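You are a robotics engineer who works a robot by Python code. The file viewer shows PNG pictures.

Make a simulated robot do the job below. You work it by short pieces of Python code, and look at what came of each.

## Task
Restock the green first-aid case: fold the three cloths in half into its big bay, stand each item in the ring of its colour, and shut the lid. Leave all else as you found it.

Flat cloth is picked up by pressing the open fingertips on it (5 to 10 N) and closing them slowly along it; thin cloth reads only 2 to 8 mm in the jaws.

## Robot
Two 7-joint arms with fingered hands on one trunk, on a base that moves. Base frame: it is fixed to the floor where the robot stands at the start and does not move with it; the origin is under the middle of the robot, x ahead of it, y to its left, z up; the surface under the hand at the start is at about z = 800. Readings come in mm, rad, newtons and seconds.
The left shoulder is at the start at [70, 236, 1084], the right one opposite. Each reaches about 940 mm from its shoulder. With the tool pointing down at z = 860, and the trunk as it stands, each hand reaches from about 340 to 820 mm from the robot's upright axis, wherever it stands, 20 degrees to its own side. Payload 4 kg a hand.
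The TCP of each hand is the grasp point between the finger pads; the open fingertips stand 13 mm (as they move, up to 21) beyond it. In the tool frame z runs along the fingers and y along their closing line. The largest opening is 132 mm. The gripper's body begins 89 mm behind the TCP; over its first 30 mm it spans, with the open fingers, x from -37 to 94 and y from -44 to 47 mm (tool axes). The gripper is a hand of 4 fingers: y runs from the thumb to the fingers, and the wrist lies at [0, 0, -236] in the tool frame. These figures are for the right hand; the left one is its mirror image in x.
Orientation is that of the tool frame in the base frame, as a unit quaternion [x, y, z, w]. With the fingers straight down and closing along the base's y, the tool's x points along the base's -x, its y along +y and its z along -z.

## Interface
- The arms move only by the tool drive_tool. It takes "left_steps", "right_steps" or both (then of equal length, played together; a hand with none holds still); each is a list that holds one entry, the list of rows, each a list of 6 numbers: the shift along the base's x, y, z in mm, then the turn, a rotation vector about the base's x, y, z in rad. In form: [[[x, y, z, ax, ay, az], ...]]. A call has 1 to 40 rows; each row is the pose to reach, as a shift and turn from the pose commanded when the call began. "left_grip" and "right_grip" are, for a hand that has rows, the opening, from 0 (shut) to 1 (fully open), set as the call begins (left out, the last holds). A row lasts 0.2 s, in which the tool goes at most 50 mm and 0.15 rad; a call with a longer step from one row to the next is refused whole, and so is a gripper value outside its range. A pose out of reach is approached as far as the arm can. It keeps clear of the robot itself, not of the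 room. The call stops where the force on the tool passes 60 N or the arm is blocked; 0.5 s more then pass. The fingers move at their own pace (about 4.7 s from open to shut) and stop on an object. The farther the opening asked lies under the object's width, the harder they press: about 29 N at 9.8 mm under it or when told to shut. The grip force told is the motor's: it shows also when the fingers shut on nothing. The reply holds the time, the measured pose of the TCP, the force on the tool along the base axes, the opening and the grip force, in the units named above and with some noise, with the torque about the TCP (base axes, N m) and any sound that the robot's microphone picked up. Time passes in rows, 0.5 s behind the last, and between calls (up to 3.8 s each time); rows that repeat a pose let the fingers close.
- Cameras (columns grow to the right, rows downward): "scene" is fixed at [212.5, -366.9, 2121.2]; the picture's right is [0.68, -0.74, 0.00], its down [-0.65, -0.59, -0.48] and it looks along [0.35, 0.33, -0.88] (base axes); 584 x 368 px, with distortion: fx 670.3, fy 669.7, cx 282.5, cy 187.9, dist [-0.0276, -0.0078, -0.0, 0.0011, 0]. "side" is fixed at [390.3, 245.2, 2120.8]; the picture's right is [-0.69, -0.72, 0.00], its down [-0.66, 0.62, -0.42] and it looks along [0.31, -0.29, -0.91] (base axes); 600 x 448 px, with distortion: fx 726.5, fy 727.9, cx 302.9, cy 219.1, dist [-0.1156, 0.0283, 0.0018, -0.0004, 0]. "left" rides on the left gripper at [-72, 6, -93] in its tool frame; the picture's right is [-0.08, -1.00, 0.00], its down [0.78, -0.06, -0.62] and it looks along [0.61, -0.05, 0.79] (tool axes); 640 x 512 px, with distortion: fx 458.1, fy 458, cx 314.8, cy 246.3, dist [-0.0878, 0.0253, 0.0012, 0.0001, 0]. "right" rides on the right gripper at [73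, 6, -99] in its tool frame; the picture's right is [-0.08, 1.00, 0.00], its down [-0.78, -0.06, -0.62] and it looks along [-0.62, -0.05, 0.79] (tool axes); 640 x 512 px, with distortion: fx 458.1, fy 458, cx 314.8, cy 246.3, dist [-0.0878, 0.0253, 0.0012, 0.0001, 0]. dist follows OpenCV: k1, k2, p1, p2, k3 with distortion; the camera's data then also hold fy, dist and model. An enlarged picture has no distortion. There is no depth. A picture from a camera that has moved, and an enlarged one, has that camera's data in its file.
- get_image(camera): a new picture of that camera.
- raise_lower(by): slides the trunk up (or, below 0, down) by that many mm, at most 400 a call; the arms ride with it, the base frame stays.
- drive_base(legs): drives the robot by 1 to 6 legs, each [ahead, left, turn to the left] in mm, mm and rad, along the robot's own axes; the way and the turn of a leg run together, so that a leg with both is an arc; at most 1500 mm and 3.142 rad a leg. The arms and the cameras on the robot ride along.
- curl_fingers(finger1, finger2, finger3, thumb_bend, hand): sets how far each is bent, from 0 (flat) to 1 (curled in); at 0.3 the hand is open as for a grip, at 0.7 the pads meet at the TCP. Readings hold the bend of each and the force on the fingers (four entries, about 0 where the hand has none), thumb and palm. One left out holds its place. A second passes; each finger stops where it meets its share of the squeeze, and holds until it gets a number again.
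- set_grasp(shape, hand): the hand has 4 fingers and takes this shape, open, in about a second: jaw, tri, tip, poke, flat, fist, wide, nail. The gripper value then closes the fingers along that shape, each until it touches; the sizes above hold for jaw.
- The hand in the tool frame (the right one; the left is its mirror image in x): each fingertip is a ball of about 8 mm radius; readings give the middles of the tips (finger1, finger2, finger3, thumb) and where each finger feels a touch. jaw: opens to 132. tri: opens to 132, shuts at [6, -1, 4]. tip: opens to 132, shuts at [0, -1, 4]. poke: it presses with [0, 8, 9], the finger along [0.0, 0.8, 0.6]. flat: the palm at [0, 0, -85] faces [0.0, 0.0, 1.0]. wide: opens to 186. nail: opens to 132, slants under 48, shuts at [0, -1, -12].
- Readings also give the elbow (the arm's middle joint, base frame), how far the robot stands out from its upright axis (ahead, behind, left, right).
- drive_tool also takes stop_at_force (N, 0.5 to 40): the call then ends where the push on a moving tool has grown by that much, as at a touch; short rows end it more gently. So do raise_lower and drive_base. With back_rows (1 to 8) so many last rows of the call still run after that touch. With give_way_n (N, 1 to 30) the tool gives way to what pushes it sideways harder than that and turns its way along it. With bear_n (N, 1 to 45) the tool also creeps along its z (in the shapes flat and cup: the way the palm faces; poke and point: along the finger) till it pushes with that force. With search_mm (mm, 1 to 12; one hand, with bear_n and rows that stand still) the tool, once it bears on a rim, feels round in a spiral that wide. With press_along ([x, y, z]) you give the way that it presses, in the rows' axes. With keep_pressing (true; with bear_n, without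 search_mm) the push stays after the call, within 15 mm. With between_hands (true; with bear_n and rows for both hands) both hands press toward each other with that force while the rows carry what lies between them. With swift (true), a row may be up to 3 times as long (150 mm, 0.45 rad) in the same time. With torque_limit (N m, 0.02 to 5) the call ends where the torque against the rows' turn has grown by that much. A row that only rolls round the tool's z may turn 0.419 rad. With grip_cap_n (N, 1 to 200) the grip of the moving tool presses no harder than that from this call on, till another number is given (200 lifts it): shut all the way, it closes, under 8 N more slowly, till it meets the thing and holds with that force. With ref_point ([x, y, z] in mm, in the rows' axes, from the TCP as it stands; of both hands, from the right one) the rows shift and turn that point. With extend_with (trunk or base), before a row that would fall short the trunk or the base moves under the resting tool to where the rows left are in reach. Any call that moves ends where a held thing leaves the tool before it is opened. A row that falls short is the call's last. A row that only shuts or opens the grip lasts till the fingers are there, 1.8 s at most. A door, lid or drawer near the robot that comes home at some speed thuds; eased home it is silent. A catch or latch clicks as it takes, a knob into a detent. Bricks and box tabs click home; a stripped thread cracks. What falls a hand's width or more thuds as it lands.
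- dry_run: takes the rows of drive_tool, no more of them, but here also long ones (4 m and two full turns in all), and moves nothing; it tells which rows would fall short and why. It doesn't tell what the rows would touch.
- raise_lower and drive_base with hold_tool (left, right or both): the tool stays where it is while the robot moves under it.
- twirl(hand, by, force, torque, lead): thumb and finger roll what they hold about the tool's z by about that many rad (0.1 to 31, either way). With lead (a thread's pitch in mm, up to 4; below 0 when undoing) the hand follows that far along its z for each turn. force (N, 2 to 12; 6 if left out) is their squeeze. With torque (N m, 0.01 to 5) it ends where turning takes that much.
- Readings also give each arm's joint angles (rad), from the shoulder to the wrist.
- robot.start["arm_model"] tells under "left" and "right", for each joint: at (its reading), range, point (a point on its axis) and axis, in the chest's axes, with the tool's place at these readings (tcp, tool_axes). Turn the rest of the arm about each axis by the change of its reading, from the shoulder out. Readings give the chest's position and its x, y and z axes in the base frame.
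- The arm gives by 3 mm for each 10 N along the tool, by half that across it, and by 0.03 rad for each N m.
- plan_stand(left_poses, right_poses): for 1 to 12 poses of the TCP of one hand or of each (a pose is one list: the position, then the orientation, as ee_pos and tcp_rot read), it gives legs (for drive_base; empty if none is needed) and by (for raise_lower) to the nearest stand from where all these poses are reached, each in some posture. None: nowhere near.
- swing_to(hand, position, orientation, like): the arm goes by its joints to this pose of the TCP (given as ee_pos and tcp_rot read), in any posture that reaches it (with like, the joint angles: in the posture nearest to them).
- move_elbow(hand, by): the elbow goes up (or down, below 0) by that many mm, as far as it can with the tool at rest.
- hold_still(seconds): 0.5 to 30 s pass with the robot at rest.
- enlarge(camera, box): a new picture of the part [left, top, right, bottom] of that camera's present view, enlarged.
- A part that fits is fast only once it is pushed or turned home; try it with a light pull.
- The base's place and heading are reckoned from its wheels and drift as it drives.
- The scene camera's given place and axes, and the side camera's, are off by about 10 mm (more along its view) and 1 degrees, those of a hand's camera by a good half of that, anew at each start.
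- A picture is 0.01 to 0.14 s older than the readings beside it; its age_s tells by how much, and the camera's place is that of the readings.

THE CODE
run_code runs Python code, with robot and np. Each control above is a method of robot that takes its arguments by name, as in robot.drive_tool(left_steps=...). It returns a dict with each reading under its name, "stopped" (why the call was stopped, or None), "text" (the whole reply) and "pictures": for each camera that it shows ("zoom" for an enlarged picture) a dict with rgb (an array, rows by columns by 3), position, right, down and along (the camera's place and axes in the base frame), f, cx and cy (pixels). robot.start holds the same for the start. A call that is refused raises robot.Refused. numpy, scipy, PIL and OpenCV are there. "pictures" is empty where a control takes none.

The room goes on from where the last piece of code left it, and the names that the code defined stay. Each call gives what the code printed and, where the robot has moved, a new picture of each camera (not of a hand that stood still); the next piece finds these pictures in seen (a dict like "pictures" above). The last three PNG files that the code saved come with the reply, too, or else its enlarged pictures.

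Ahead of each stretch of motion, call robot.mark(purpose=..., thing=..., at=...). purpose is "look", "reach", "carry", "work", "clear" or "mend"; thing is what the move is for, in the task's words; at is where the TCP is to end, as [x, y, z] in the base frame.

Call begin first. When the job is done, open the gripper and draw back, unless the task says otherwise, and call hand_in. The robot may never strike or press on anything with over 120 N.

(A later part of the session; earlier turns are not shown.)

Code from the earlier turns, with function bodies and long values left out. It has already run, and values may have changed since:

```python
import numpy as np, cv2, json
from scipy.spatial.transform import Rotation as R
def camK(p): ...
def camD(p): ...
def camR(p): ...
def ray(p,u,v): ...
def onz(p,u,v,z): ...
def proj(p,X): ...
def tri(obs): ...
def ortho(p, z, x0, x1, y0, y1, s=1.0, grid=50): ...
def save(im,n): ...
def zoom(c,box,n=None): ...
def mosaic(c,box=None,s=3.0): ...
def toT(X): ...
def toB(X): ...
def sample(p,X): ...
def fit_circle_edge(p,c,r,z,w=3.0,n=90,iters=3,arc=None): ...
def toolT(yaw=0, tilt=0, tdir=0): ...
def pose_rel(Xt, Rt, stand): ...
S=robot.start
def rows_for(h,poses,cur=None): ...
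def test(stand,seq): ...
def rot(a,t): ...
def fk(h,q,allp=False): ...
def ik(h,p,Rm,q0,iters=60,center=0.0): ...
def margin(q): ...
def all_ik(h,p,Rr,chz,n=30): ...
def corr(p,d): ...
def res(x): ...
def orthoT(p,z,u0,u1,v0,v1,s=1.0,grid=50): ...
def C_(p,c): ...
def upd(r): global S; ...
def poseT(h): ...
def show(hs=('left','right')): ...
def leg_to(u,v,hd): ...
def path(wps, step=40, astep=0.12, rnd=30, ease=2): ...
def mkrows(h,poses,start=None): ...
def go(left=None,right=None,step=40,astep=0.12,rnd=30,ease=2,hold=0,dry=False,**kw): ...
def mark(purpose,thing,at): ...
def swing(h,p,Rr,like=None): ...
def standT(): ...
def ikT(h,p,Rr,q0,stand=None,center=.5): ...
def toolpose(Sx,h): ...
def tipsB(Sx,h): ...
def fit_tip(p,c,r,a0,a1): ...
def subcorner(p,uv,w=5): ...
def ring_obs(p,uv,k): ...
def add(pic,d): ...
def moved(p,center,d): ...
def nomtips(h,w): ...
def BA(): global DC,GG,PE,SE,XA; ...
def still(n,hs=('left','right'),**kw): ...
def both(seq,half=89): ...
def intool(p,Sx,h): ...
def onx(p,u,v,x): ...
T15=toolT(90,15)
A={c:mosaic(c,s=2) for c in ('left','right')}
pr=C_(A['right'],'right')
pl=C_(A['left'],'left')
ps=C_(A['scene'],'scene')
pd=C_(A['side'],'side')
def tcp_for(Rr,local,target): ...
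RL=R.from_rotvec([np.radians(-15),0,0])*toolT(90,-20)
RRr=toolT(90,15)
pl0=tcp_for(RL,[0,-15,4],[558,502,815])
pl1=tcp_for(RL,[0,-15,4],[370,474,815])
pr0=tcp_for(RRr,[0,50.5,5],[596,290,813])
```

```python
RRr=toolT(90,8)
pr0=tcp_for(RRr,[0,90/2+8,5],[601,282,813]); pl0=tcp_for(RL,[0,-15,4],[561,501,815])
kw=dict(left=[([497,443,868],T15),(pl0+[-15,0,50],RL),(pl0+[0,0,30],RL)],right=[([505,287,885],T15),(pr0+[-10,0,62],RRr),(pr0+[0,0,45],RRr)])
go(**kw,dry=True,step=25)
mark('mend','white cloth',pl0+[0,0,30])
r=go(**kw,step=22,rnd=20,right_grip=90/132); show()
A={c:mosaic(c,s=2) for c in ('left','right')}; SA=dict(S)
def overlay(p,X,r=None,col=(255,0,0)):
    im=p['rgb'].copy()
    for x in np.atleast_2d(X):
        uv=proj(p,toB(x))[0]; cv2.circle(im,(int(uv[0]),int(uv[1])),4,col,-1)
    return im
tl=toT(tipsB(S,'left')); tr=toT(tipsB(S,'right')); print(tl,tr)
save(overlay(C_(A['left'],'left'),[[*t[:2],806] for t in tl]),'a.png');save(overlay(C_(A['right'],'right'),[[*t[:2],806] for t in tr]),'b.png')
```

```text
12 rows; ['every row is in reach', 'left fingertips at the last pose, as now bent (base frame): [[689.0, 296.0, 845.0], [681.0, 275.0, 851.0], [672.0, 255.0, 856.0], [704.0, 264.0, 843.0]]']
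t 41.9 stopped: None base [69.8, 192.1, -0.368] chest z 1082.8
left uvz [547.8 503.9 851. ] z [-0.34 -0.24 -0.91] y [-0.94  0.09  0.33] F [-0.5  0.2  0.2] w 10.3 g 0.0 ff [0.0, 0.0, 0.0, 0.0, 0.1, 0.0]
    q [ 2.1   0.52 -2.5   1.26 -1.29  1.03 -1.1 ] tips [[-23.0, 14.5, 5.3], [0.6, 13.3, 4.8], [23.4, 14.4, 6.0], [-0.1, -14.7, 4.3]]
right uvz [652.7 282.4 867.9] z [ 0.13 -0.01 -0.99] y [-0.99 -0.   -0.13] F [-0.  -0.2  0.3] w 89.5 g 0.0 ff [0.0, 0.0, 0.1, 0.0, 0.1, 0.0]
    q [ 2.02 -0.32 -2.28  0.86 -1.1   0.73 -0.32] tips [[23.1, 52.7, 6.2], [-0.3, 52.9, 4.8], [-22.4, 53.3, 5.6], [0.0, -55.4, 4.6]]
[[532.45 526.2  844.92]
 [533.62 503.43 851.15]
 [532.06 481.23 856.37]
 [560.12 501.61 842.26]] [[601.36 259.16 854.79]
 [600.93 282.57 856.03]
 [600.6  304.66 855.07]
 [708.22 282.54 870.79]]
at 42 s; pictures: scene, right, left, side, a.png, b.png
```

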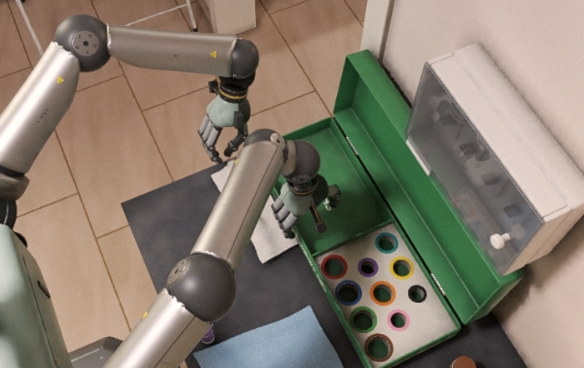

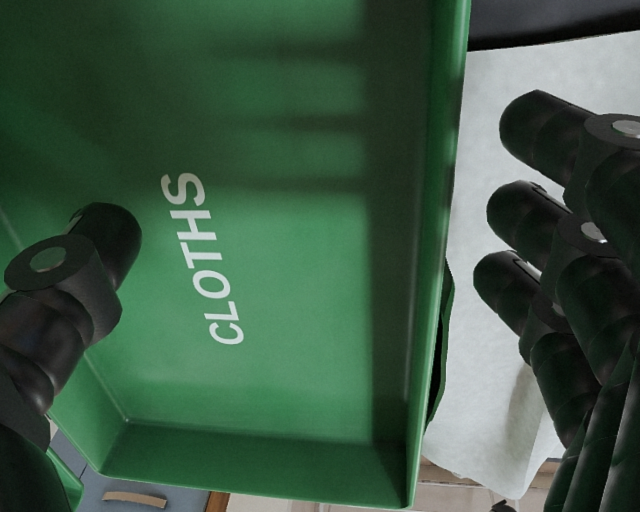

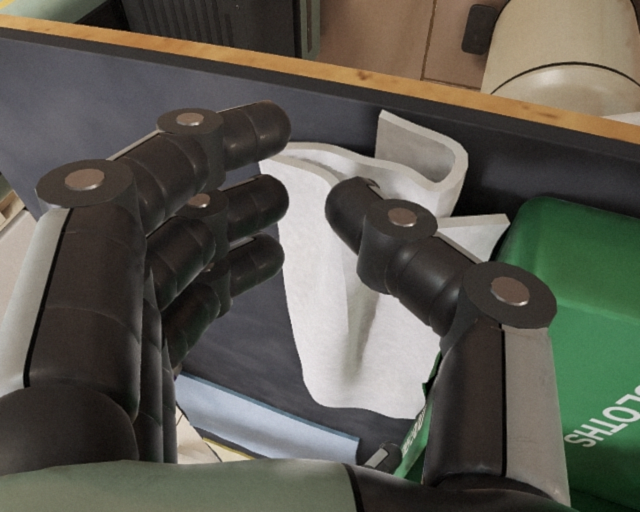

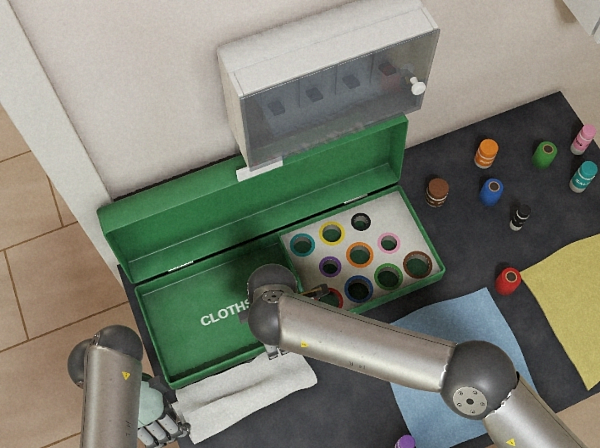

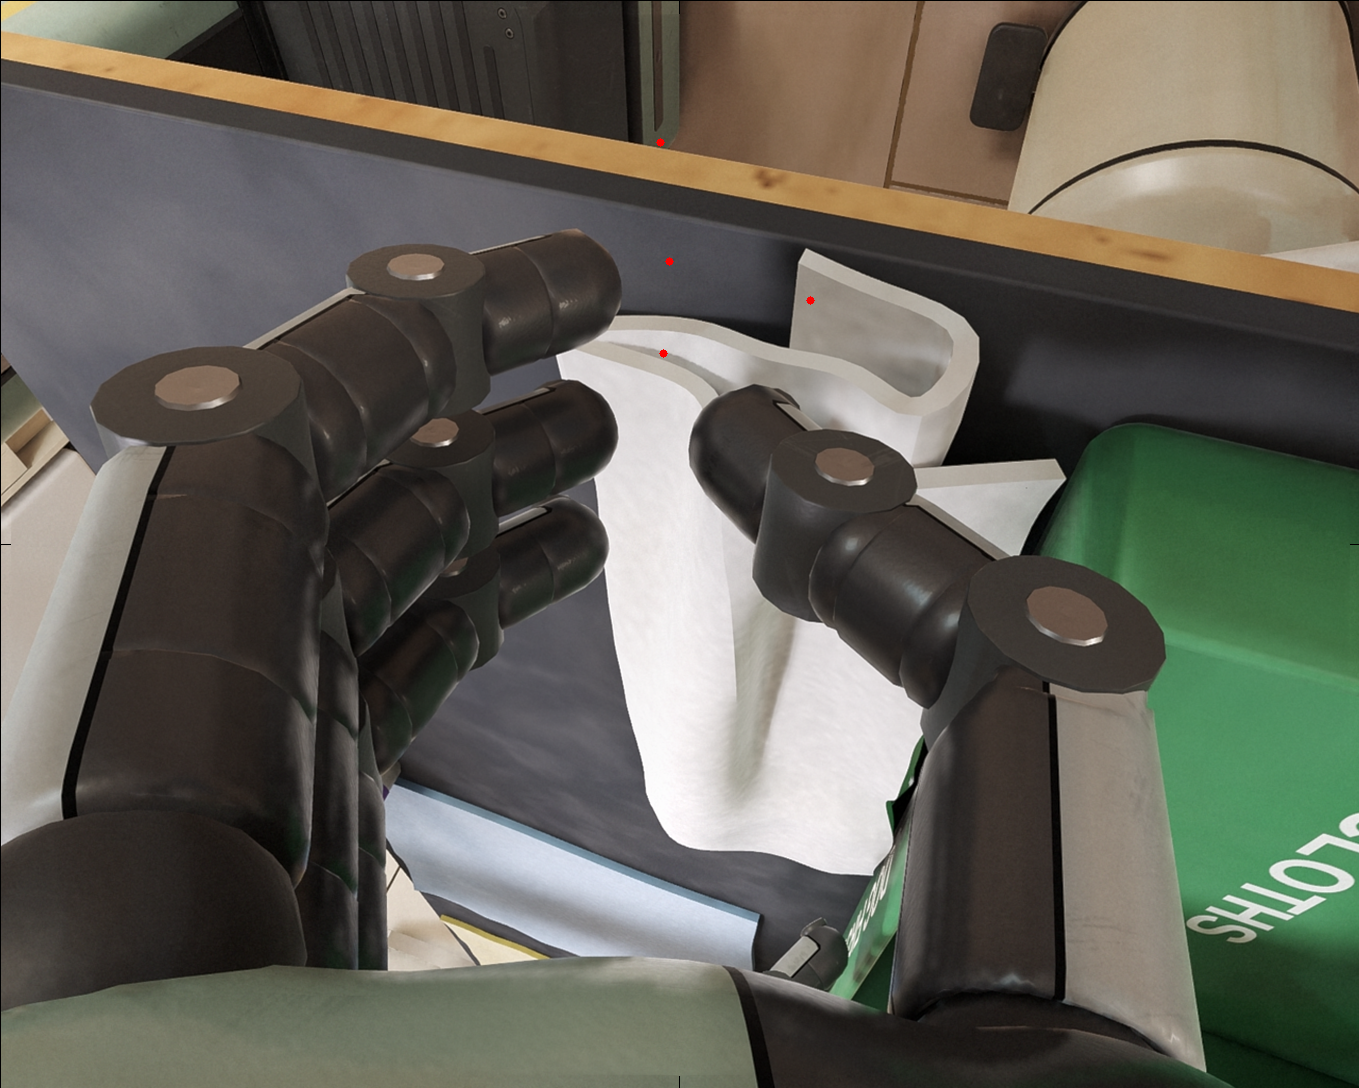

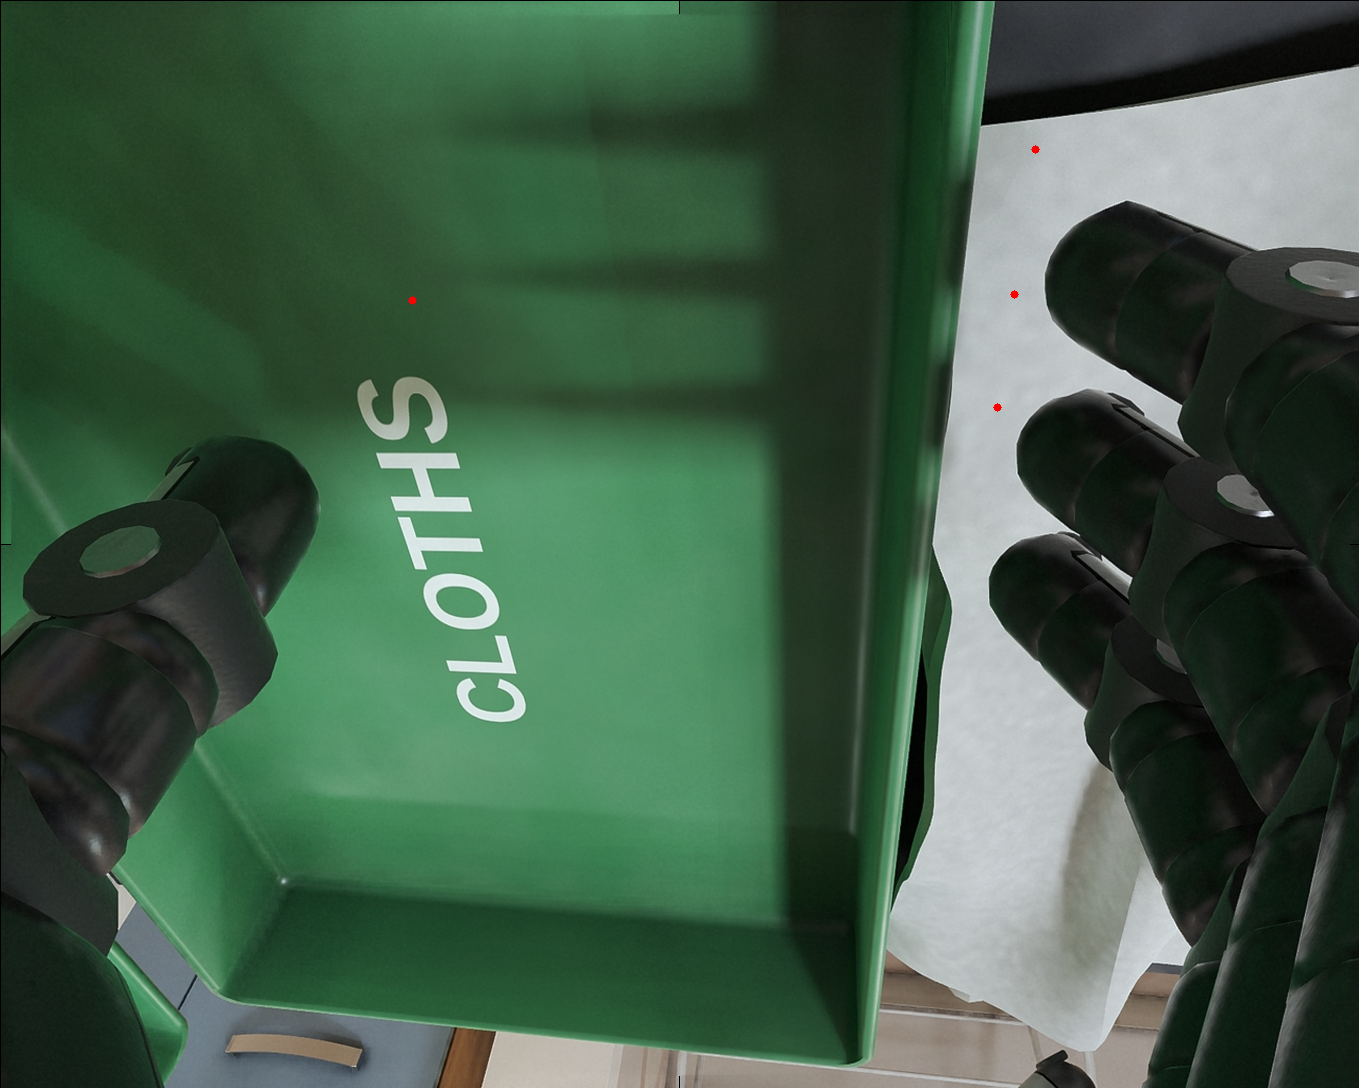

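```python
pl0=tcp_for(RL,[0,-15,4],[564.5,502.5,815])
mark('mend','white cloth',pl0)
r=go(left=[(pl0+[0,1,14],RL),(pl0+[0,0,4],RL)],right=[(pr0+[0,0,20],RRr),(pr0+[0,0,5],RRr)],step=14)
r=still(5,bear_n=4,press_along=[0,0,-1]); show()
tl=toT(tipsB(S,'left')); tr=toT(tipsB(S,'right')); print(tl,tr)
print(S['left_moment'],S['right_moment'])
```

```text
t 44.4 stopped: None base [69.9, 192.1, -0.368] chest z 1082.9
left uvz [551.3 504.8 821.9] z [-0.35 -0.24 -0.91] y [-0.94  0.09  0.34] F [ 0.8 -0.6  2.2] w 10.3 g 0.2 ff [0.1, 0.0, 0.1, 0.1, 0.1, 0.0]
    q [ 2.04  0.51 -2.49  1.23 -1.26  1.01 -1.09] tips [[-23.0, 14.5, 5.3], [0.6, 13.3, 4.8], [23.4, 14.4, 6.0], [0.0, -16.0, 3.6]]
right uvz [653.3 281.6 831. ] z [ 0.13  0.   -0.99] y [-0.99  0.   -0.13] F [0.7 0.6 3.2] w 89.5 g 0.1 ff [0.0, 0.0, 0.0, 0.0, 0.0, 0.0]
    q [ 1.96 -0.3  -2.27  0.89 -1.07  0.65 -0.29] tips [[23.1, 52.7, 6.2], [-0.3, 52.9, 4.8], [-22.5, 52.5, 4.9], [0.0, -55.4, 4.6]]
[[535.91 527.06 816.07]
 [537.16 504.26 822.18]
 [535.66 482.04 827.31]
 [565.04 502.45 813.26]] [[601.84 258.53 817.77]
 [601.46 281.92 819.22]
 [601.88 304.12 819.25]
 [708.77 281.53 833.8 ]]
[-0.04, -0.1, 0.0] [0.13, 0.13, -0.04]
at 44 s; pictures: scene, right, left, side
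```

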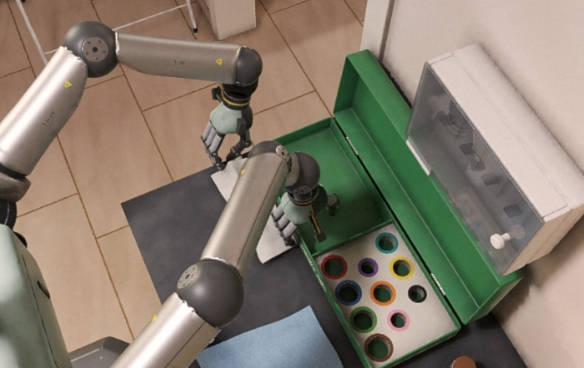

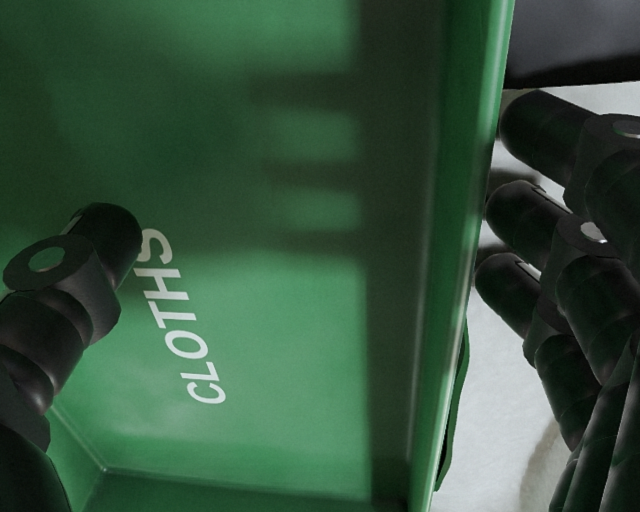

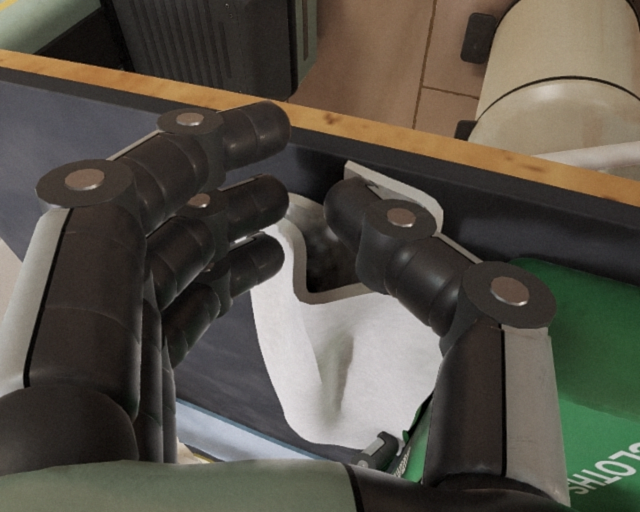

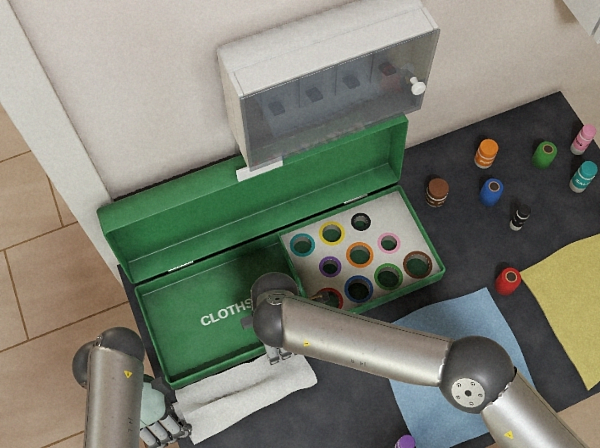

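```python
p,Rr=poseT('right')
pr1=np.array([p[0]+1,239.5,827.5])
r=go(right=[(p+[0,-4,10],RRr),(pr1+[0,6,13],RRr),(pr1,RRr)],step=14,rnd=6)
r=still(4,bear_n=4,press_along=[0,0,-1]); show()
tl=toT(tipsB(S,'left')); tr=toT(tipsB(S,'right')); print(tl,tr)
print(toT(S['left_moment']),toT(S['right_moment']))
zoom('left',[250,120,470,320],'a.png');
```

```text
t 47.2 stopped: None base [69.9, 192.1, -0.368] chest z 1083.3
left uvz [551.8 504.6 821.6] z [-0.35 -0.24 -0.91] y [-0.94  0.09  0.33] F [0.9 0.5 2.8] w 8.8 g 0.0 ff [0.0, 0.0, 0.0, 0.1, 0.0, 0.0]
    q [ 2.04  0.51 -2.49  1.23 -1.26  1.   -1.09] tips [[-23.0, 14.5, 5.3], [0.6, 13.3, 4.8], [23.4, 14.4, 6.0], [0.4, -13.6, 3.5]]
right uvz [653.7 239.9 825.9] z [ 0.14 -0.   -0.99] y [-0.99  0.   -0.14] F [-0.5 -0.2  3.4] w 90.5 g 0.1 ff [0.0, 0.0, 0.1, 0.1, 0.1, 0.0]
    q [ 1.95 -0.16 -2.19  1.02 -1.11  0.53 -0.34] tips [[23.1, 52.7, 6.2], [-0.3, 52.9, 4.8], [-22.5, 52.5, 4.9], [0.0, -55.4, 4.6]]
[[536.44 526.83 815.74]
 [537.68 504.03 821.84]
 [536.17 481.8  826.96]
 [563.36 502.09 813.99]] [[602.31 216.81 812.65]
 [601.94 240.21 814.  ]
 [602.37 262.41 813.95]
 [709.22 239.85 828.82]]
[ 0.04 -0.1   0.  ] [0.12 0.15 0.02]
at 47 s; pictures: scene, right, side, a.png
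```

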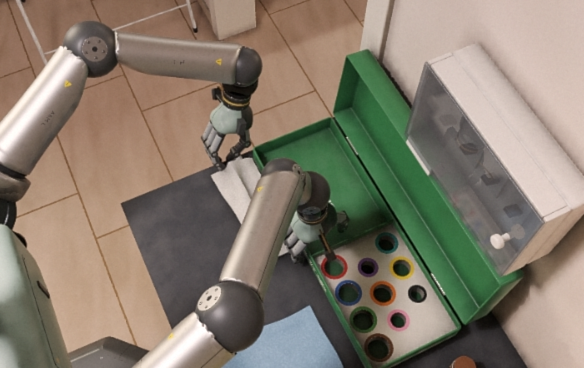

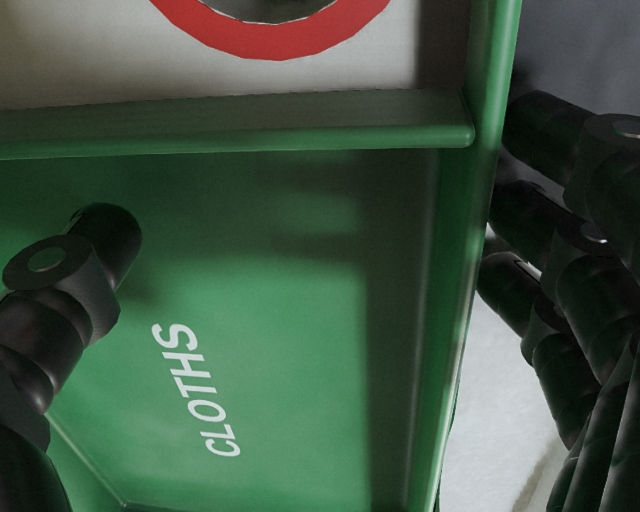

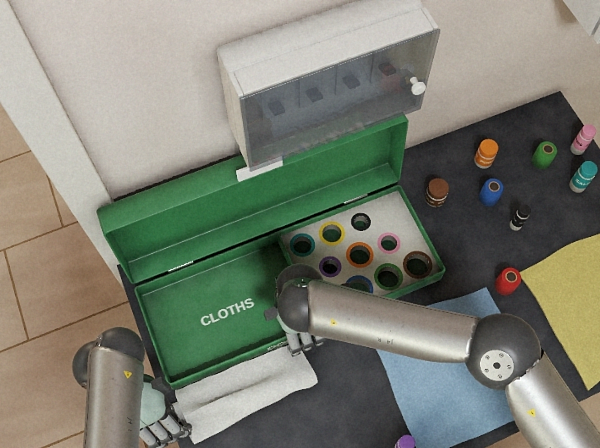

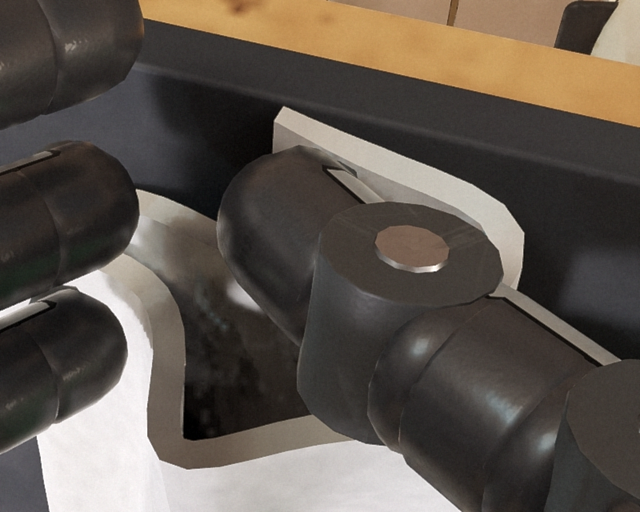

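```python
mark('mend','white cloth',[362,497,821])
pl_,_=poseT('left'); pr_,Rr=poseT('right')
r=go(left=[(pl_+[-110,-5,0],RL)],right=[(pr_,Rr)],step=12,bear_n=4,press_along=[0,0,-1]); show()
zoom('side',[140,320,340,448],'a.png');
```

```text
t 50.3 stopped: None base [69.8, 192.1, -0.368] chest z 1083.3
left uvz [440.9 499.9 820.7] z [-0.34 -0.24 -0.91] y [-0.94  0.08  0.33] F [-0.5 -0.5  0.6] w 10.3 g 0.0 ff [0.0, 0.0, 0.0, 0.0, 0.6, 0.0]
    q [ 2.17  0.87 -2.35  1.78 -1.27  0.72 -0.82] tips [[-23.0, 14.5, 5.3], [0.6, 13.3, 4.8], [23.4, 14.4, 6.0], [0.1, -13.7, 2.7]]
right uvz [653.3 239.7 825.6] z [ 0.14  0.   -0.99] y [-0.99  0.   -0.14] F [0.1 0.  3.3] w 90.1 g 0.0 ff [0.0, 0.0, 0.0, 0.1, 0.0, 0.1]
    q [ 1.95 -0.16 -2.19  1.03 -1.1   0.53 -0.34] tips [[23.1, 52.7, 6.2], [-0.3, 52.9, 4.8], [-22.5, 52.5, 4.9], [0.0, -55.4, 4.6]]
at 50 s; pictures: scene, left, side, a.png
```

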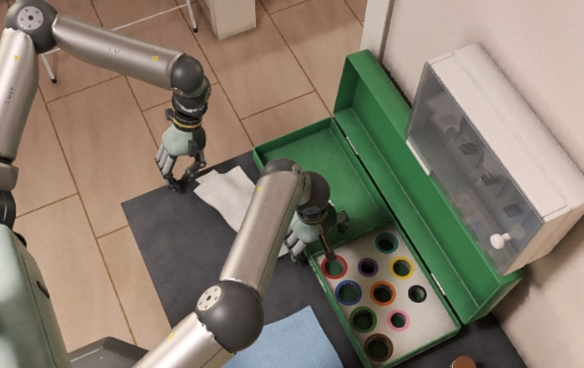

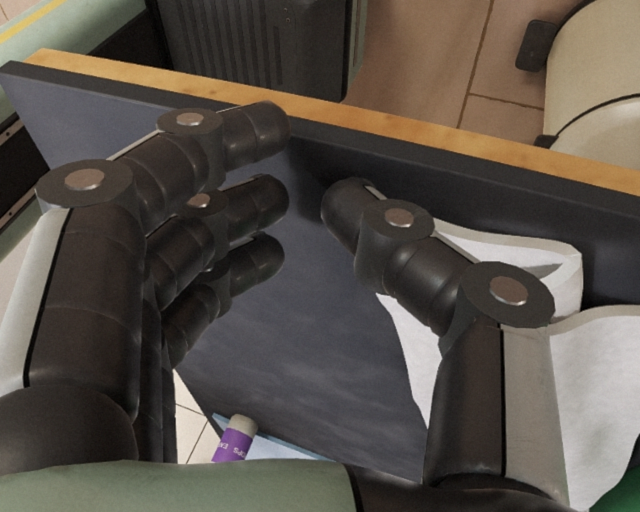

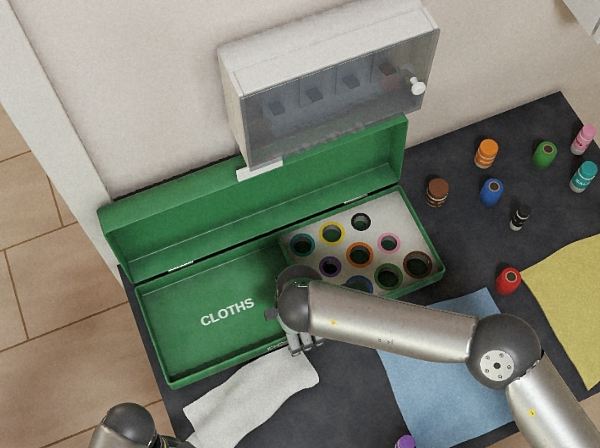

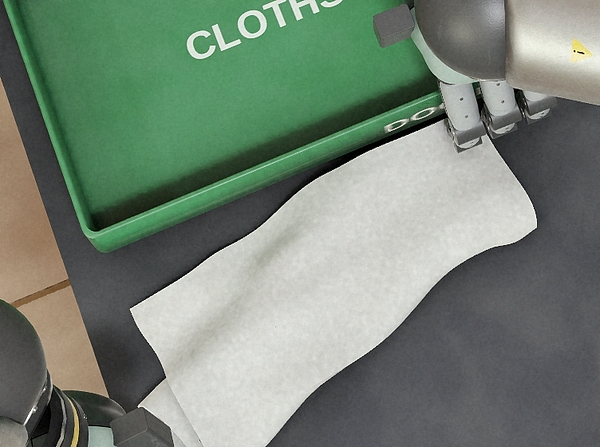

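```python
A={'left':mosaic('left',[300,150,640,512],s=3),'scene':mosaic('scene',[170,140,320,275],s=6),'side':mosaic('side',[150,320,340,448],s=6)}; SA=dict(S)
save(A['left']['rgb'],'a.png');save(A['scene']['rgb'],'b.png');save(orthoT(C_(A['side'],'side'),806,430,660,200,540,4,25),'c.png')
```

```text
at 50 s; pictures: a.png, b.png, c.png
```

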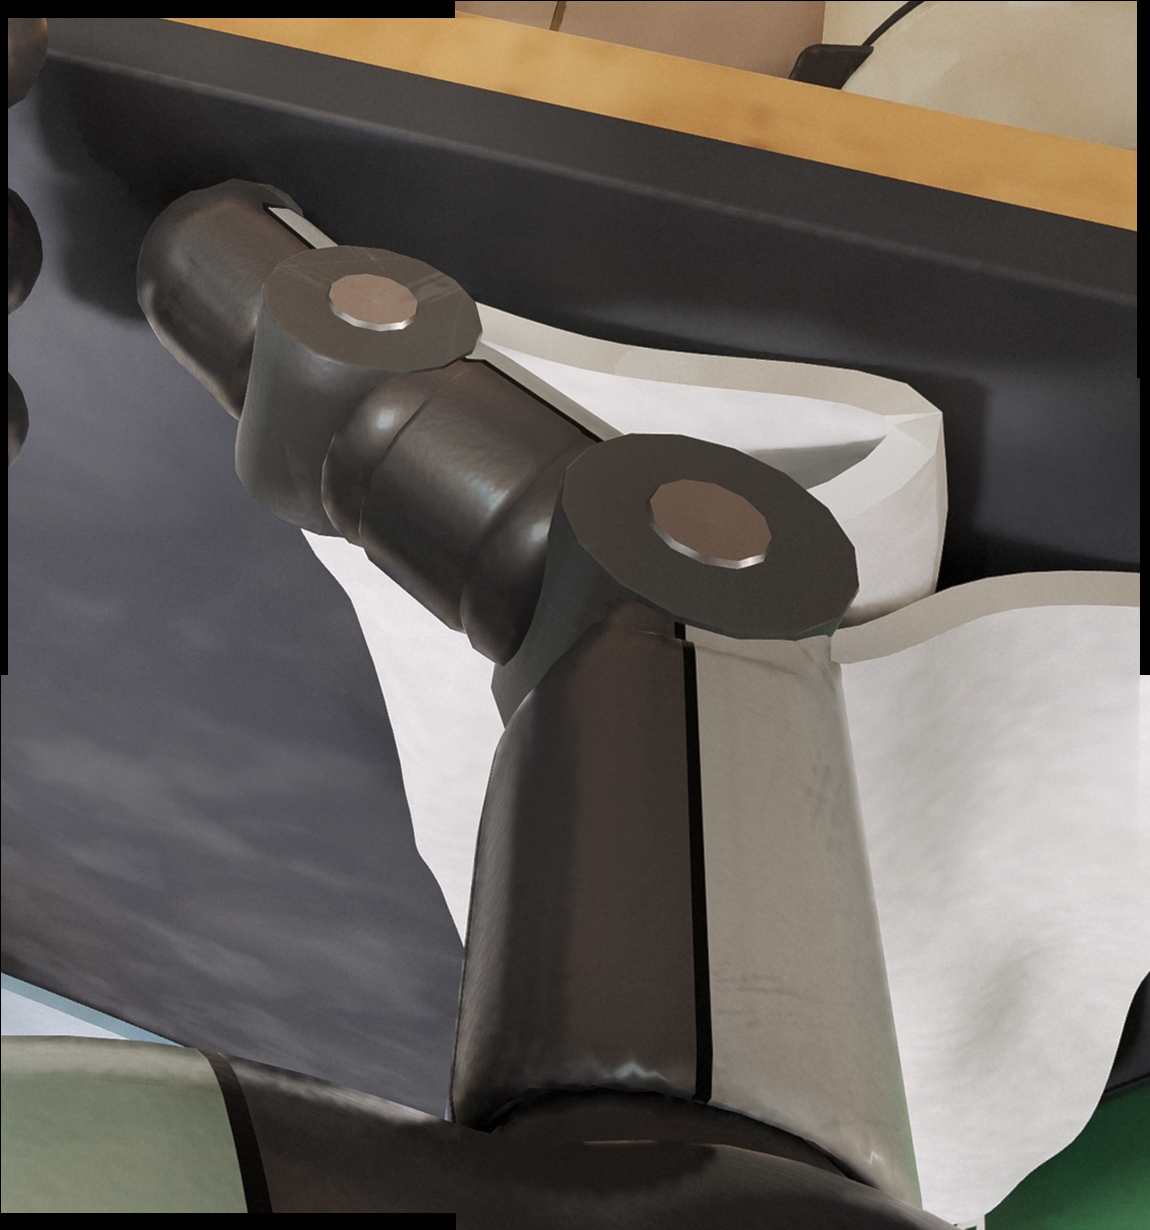

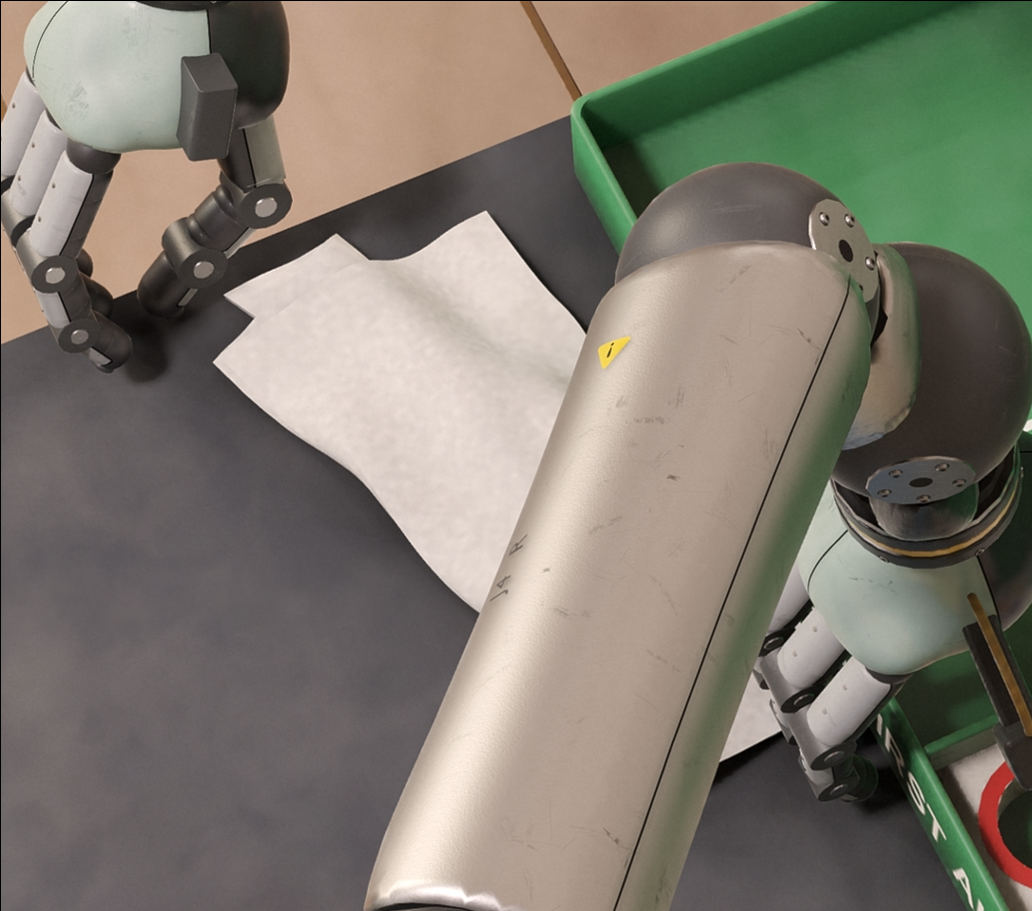

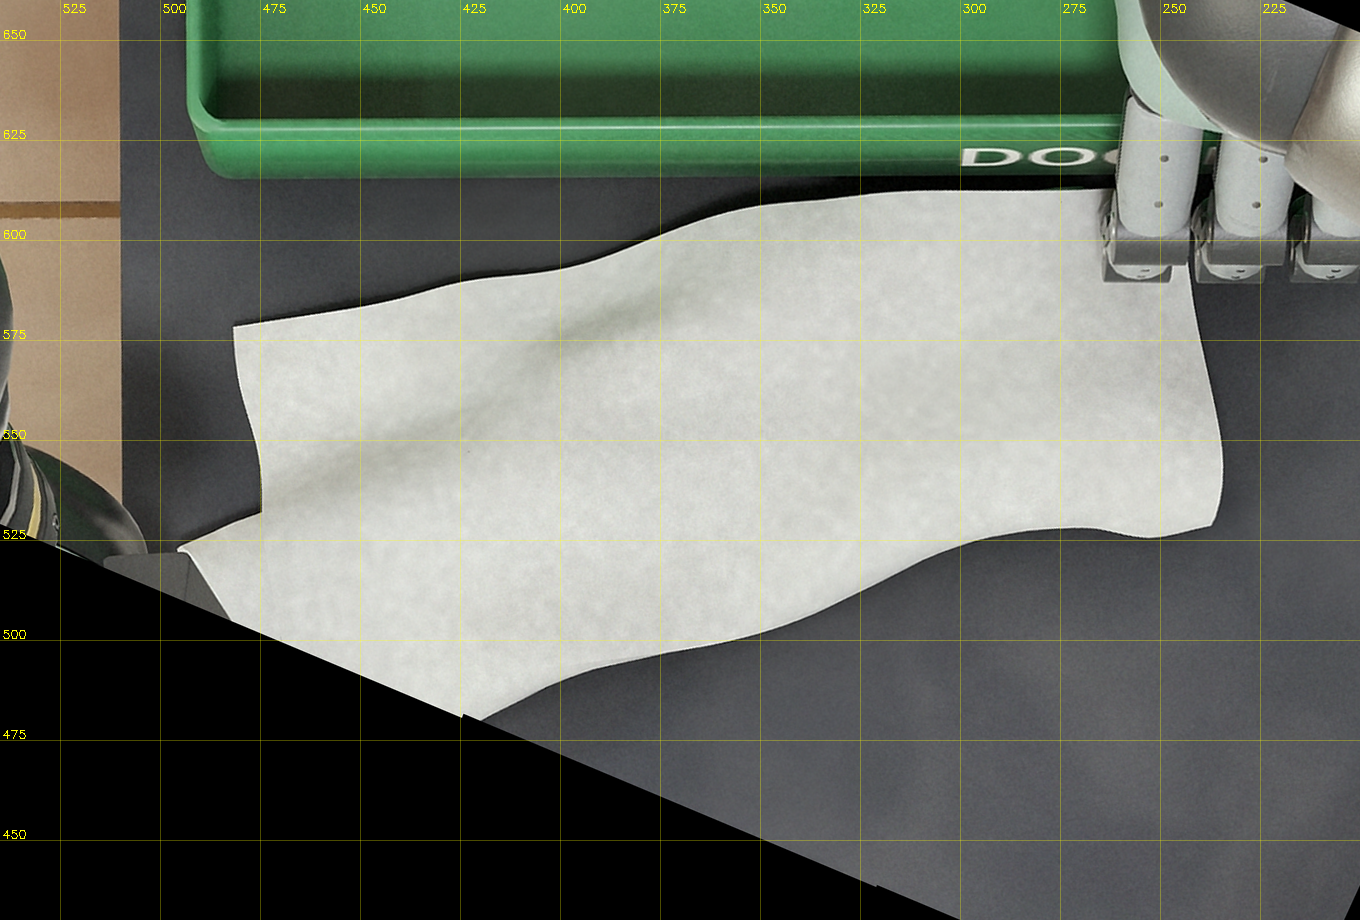

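```python
ps=C_(A['scene'],'scene')
print([toT(onz(ps,*uv,z)).round(1) for uv,z in [((224,296),806),((335,234),810),((252,319),806),((214,362),810),((486,211),806)]])
RP=R.from_rotvec([np.radians(20),0,0])*toolT(90,14); print(RP.as_matrix())
pr0=tcp_for(RP,[23,53,5.5],[581,412,813.5]); pl0=tcp_for(RL,[0,-15,4],[490,482,815])
pl_,_=poseT('left'); pr_,Rr=poseT('right')
kw=dict(left=[(pl_+[0,0,22],RL),(pl0+[-10,6,28],RL),(pl0+[0,3,22],RL)],right=[(pr_+[-3,0,45],Rr),(pr0+[0,-20,42],RP),(pr0+[0,0,30],RP)])
go(**kw,dry=True,step=25)
go(left=[(pl0+[0,0,22],RL),(pl0,RL),(pl0+[-130,5,0],RL)],right=[(pr0+[0,0,42],RP),(pr0,RP),(pr0,RP)],dry=True);
```

```text
[array([475.8, 489.9, 806. ]), array([522.9, 494.7, 810. ]), array([481.5, 476.3, 806. ]), array([461.6, 463.2, 810. ]), array([579., 482., 806.])]
[[ 0.   -0.97  0.24]
 [-0.94  0.08  0.33]
 [-0.34 -0.23 -0.91]]
12 rows; ['every row is in reach', 'left fingertips at the last pose, as now bent (base frame): [[616.0, 306.0, 839.0], [609.0, 285.0, 845.0], [599.0, 265.0, 850.0], [632.0, 274.0, 838.0]]']
12 rows; ['every row is in reach', 'left fingertips at the last pose, as now bent (base frame): [[496.0, 355.0, 817.0], [488.0, 334.0, 823.0], [479.0, 314.0, 828.0], [512.0, 323.0, 816.0]]']
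at 50 s; pictures: scene, side
```

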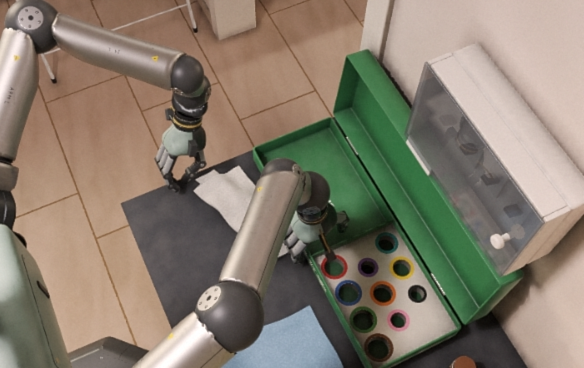

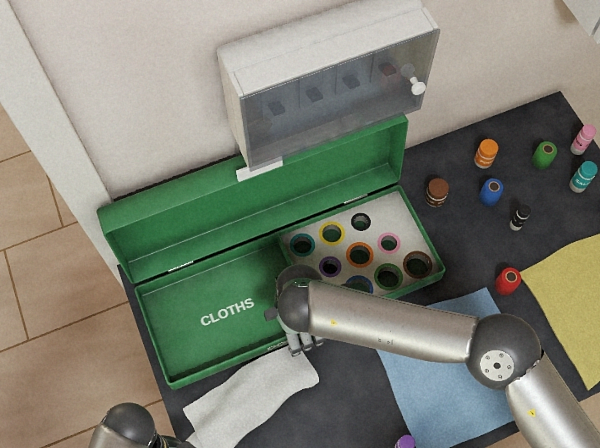

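```python
pl0=tcp_for(RL,[0,-15,4],[486,484.5,815])
kw=dict(left=[(pl_+[0,0,22],RL),(pl0+[-10,6,26],RL),(pl0+[0,2,18],RL)],right=[(pr_+[-3,0,45],Rr),(pr0+[0,-20,42],RP),(pr0+[0,0,26],RP)])
mark('mend','white cloth',pl0)
r=go(**kw,step=25,rnd=15); show()
A={c:mosaic(c,s=2) for c in ('left','right')}; SA=dict(S)
tl=toT(tipsB(S,'left')); tr=toT(tipsB(S,'right')); print(tl,tr)
save(overlay(C_(A['left'],'left'),[[*t[:2],806] for t in [tl[3],tr[0]]]),'a.png');save(overlay(C_(A['right'],'right'),[[*t[:2],806] for t in [tl[3],tr[0]]]),'b.png')
```

```text
t 53.2 stopped: None base [69.8, 192.1, -0.368] chest z 1083.3
left uvz [474.3 487.9 841.7] z [-0.34 -0.25 -0.91] y [-0.94  0.09  0.33] F [-0.4 -0.3  0. ] w 10.0 g 0.1 ff [0.0, 0.0, 0.1, 0.0, 0.0, 0.0]
    q [ 2.15  0.77 -2.33  1.65 -1.3   0.81 -0.87] tips [[-23.0, 14.5, 5.3], [0.6, 13.3, 4.8], [23.4, 14.4, 6.0], [0.1, -14.8, 3.7]]
right uvz [631.8 427.3 863. ] z [ 0.25  0.33 -0.91] y [-0.97  0.08 -0.23] F [ 0.2 -0.2  0.4] w 90.6 g 0.1 ff [0.1, 0.1, 0.0, 0.0, 0.0, 0.1]
    q [ 1.89 -0.27 -1.93  0.97 -0.94  0.33 -0.12] tips [[23.1, 52.7, 6.2], [-0.3, 52.9, 4.8], [-22.5, 52.5, 4.9], [0.0, -55.4, 4.6]]
[[458.74 509.98 835.6 ]
 [460.15 487.25 841.93]
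 [458.81 465.07 847.28]
 [486.91 485.56 833.46]] [[582.35 412.05 837.09]
 [581.76 433.6  846.32]
 [582.13 454.46 853.9 ]
 [686.6  424.21 871.82]]
at 53 s; pictures: scene, right, left, side, a.png, b.png
```

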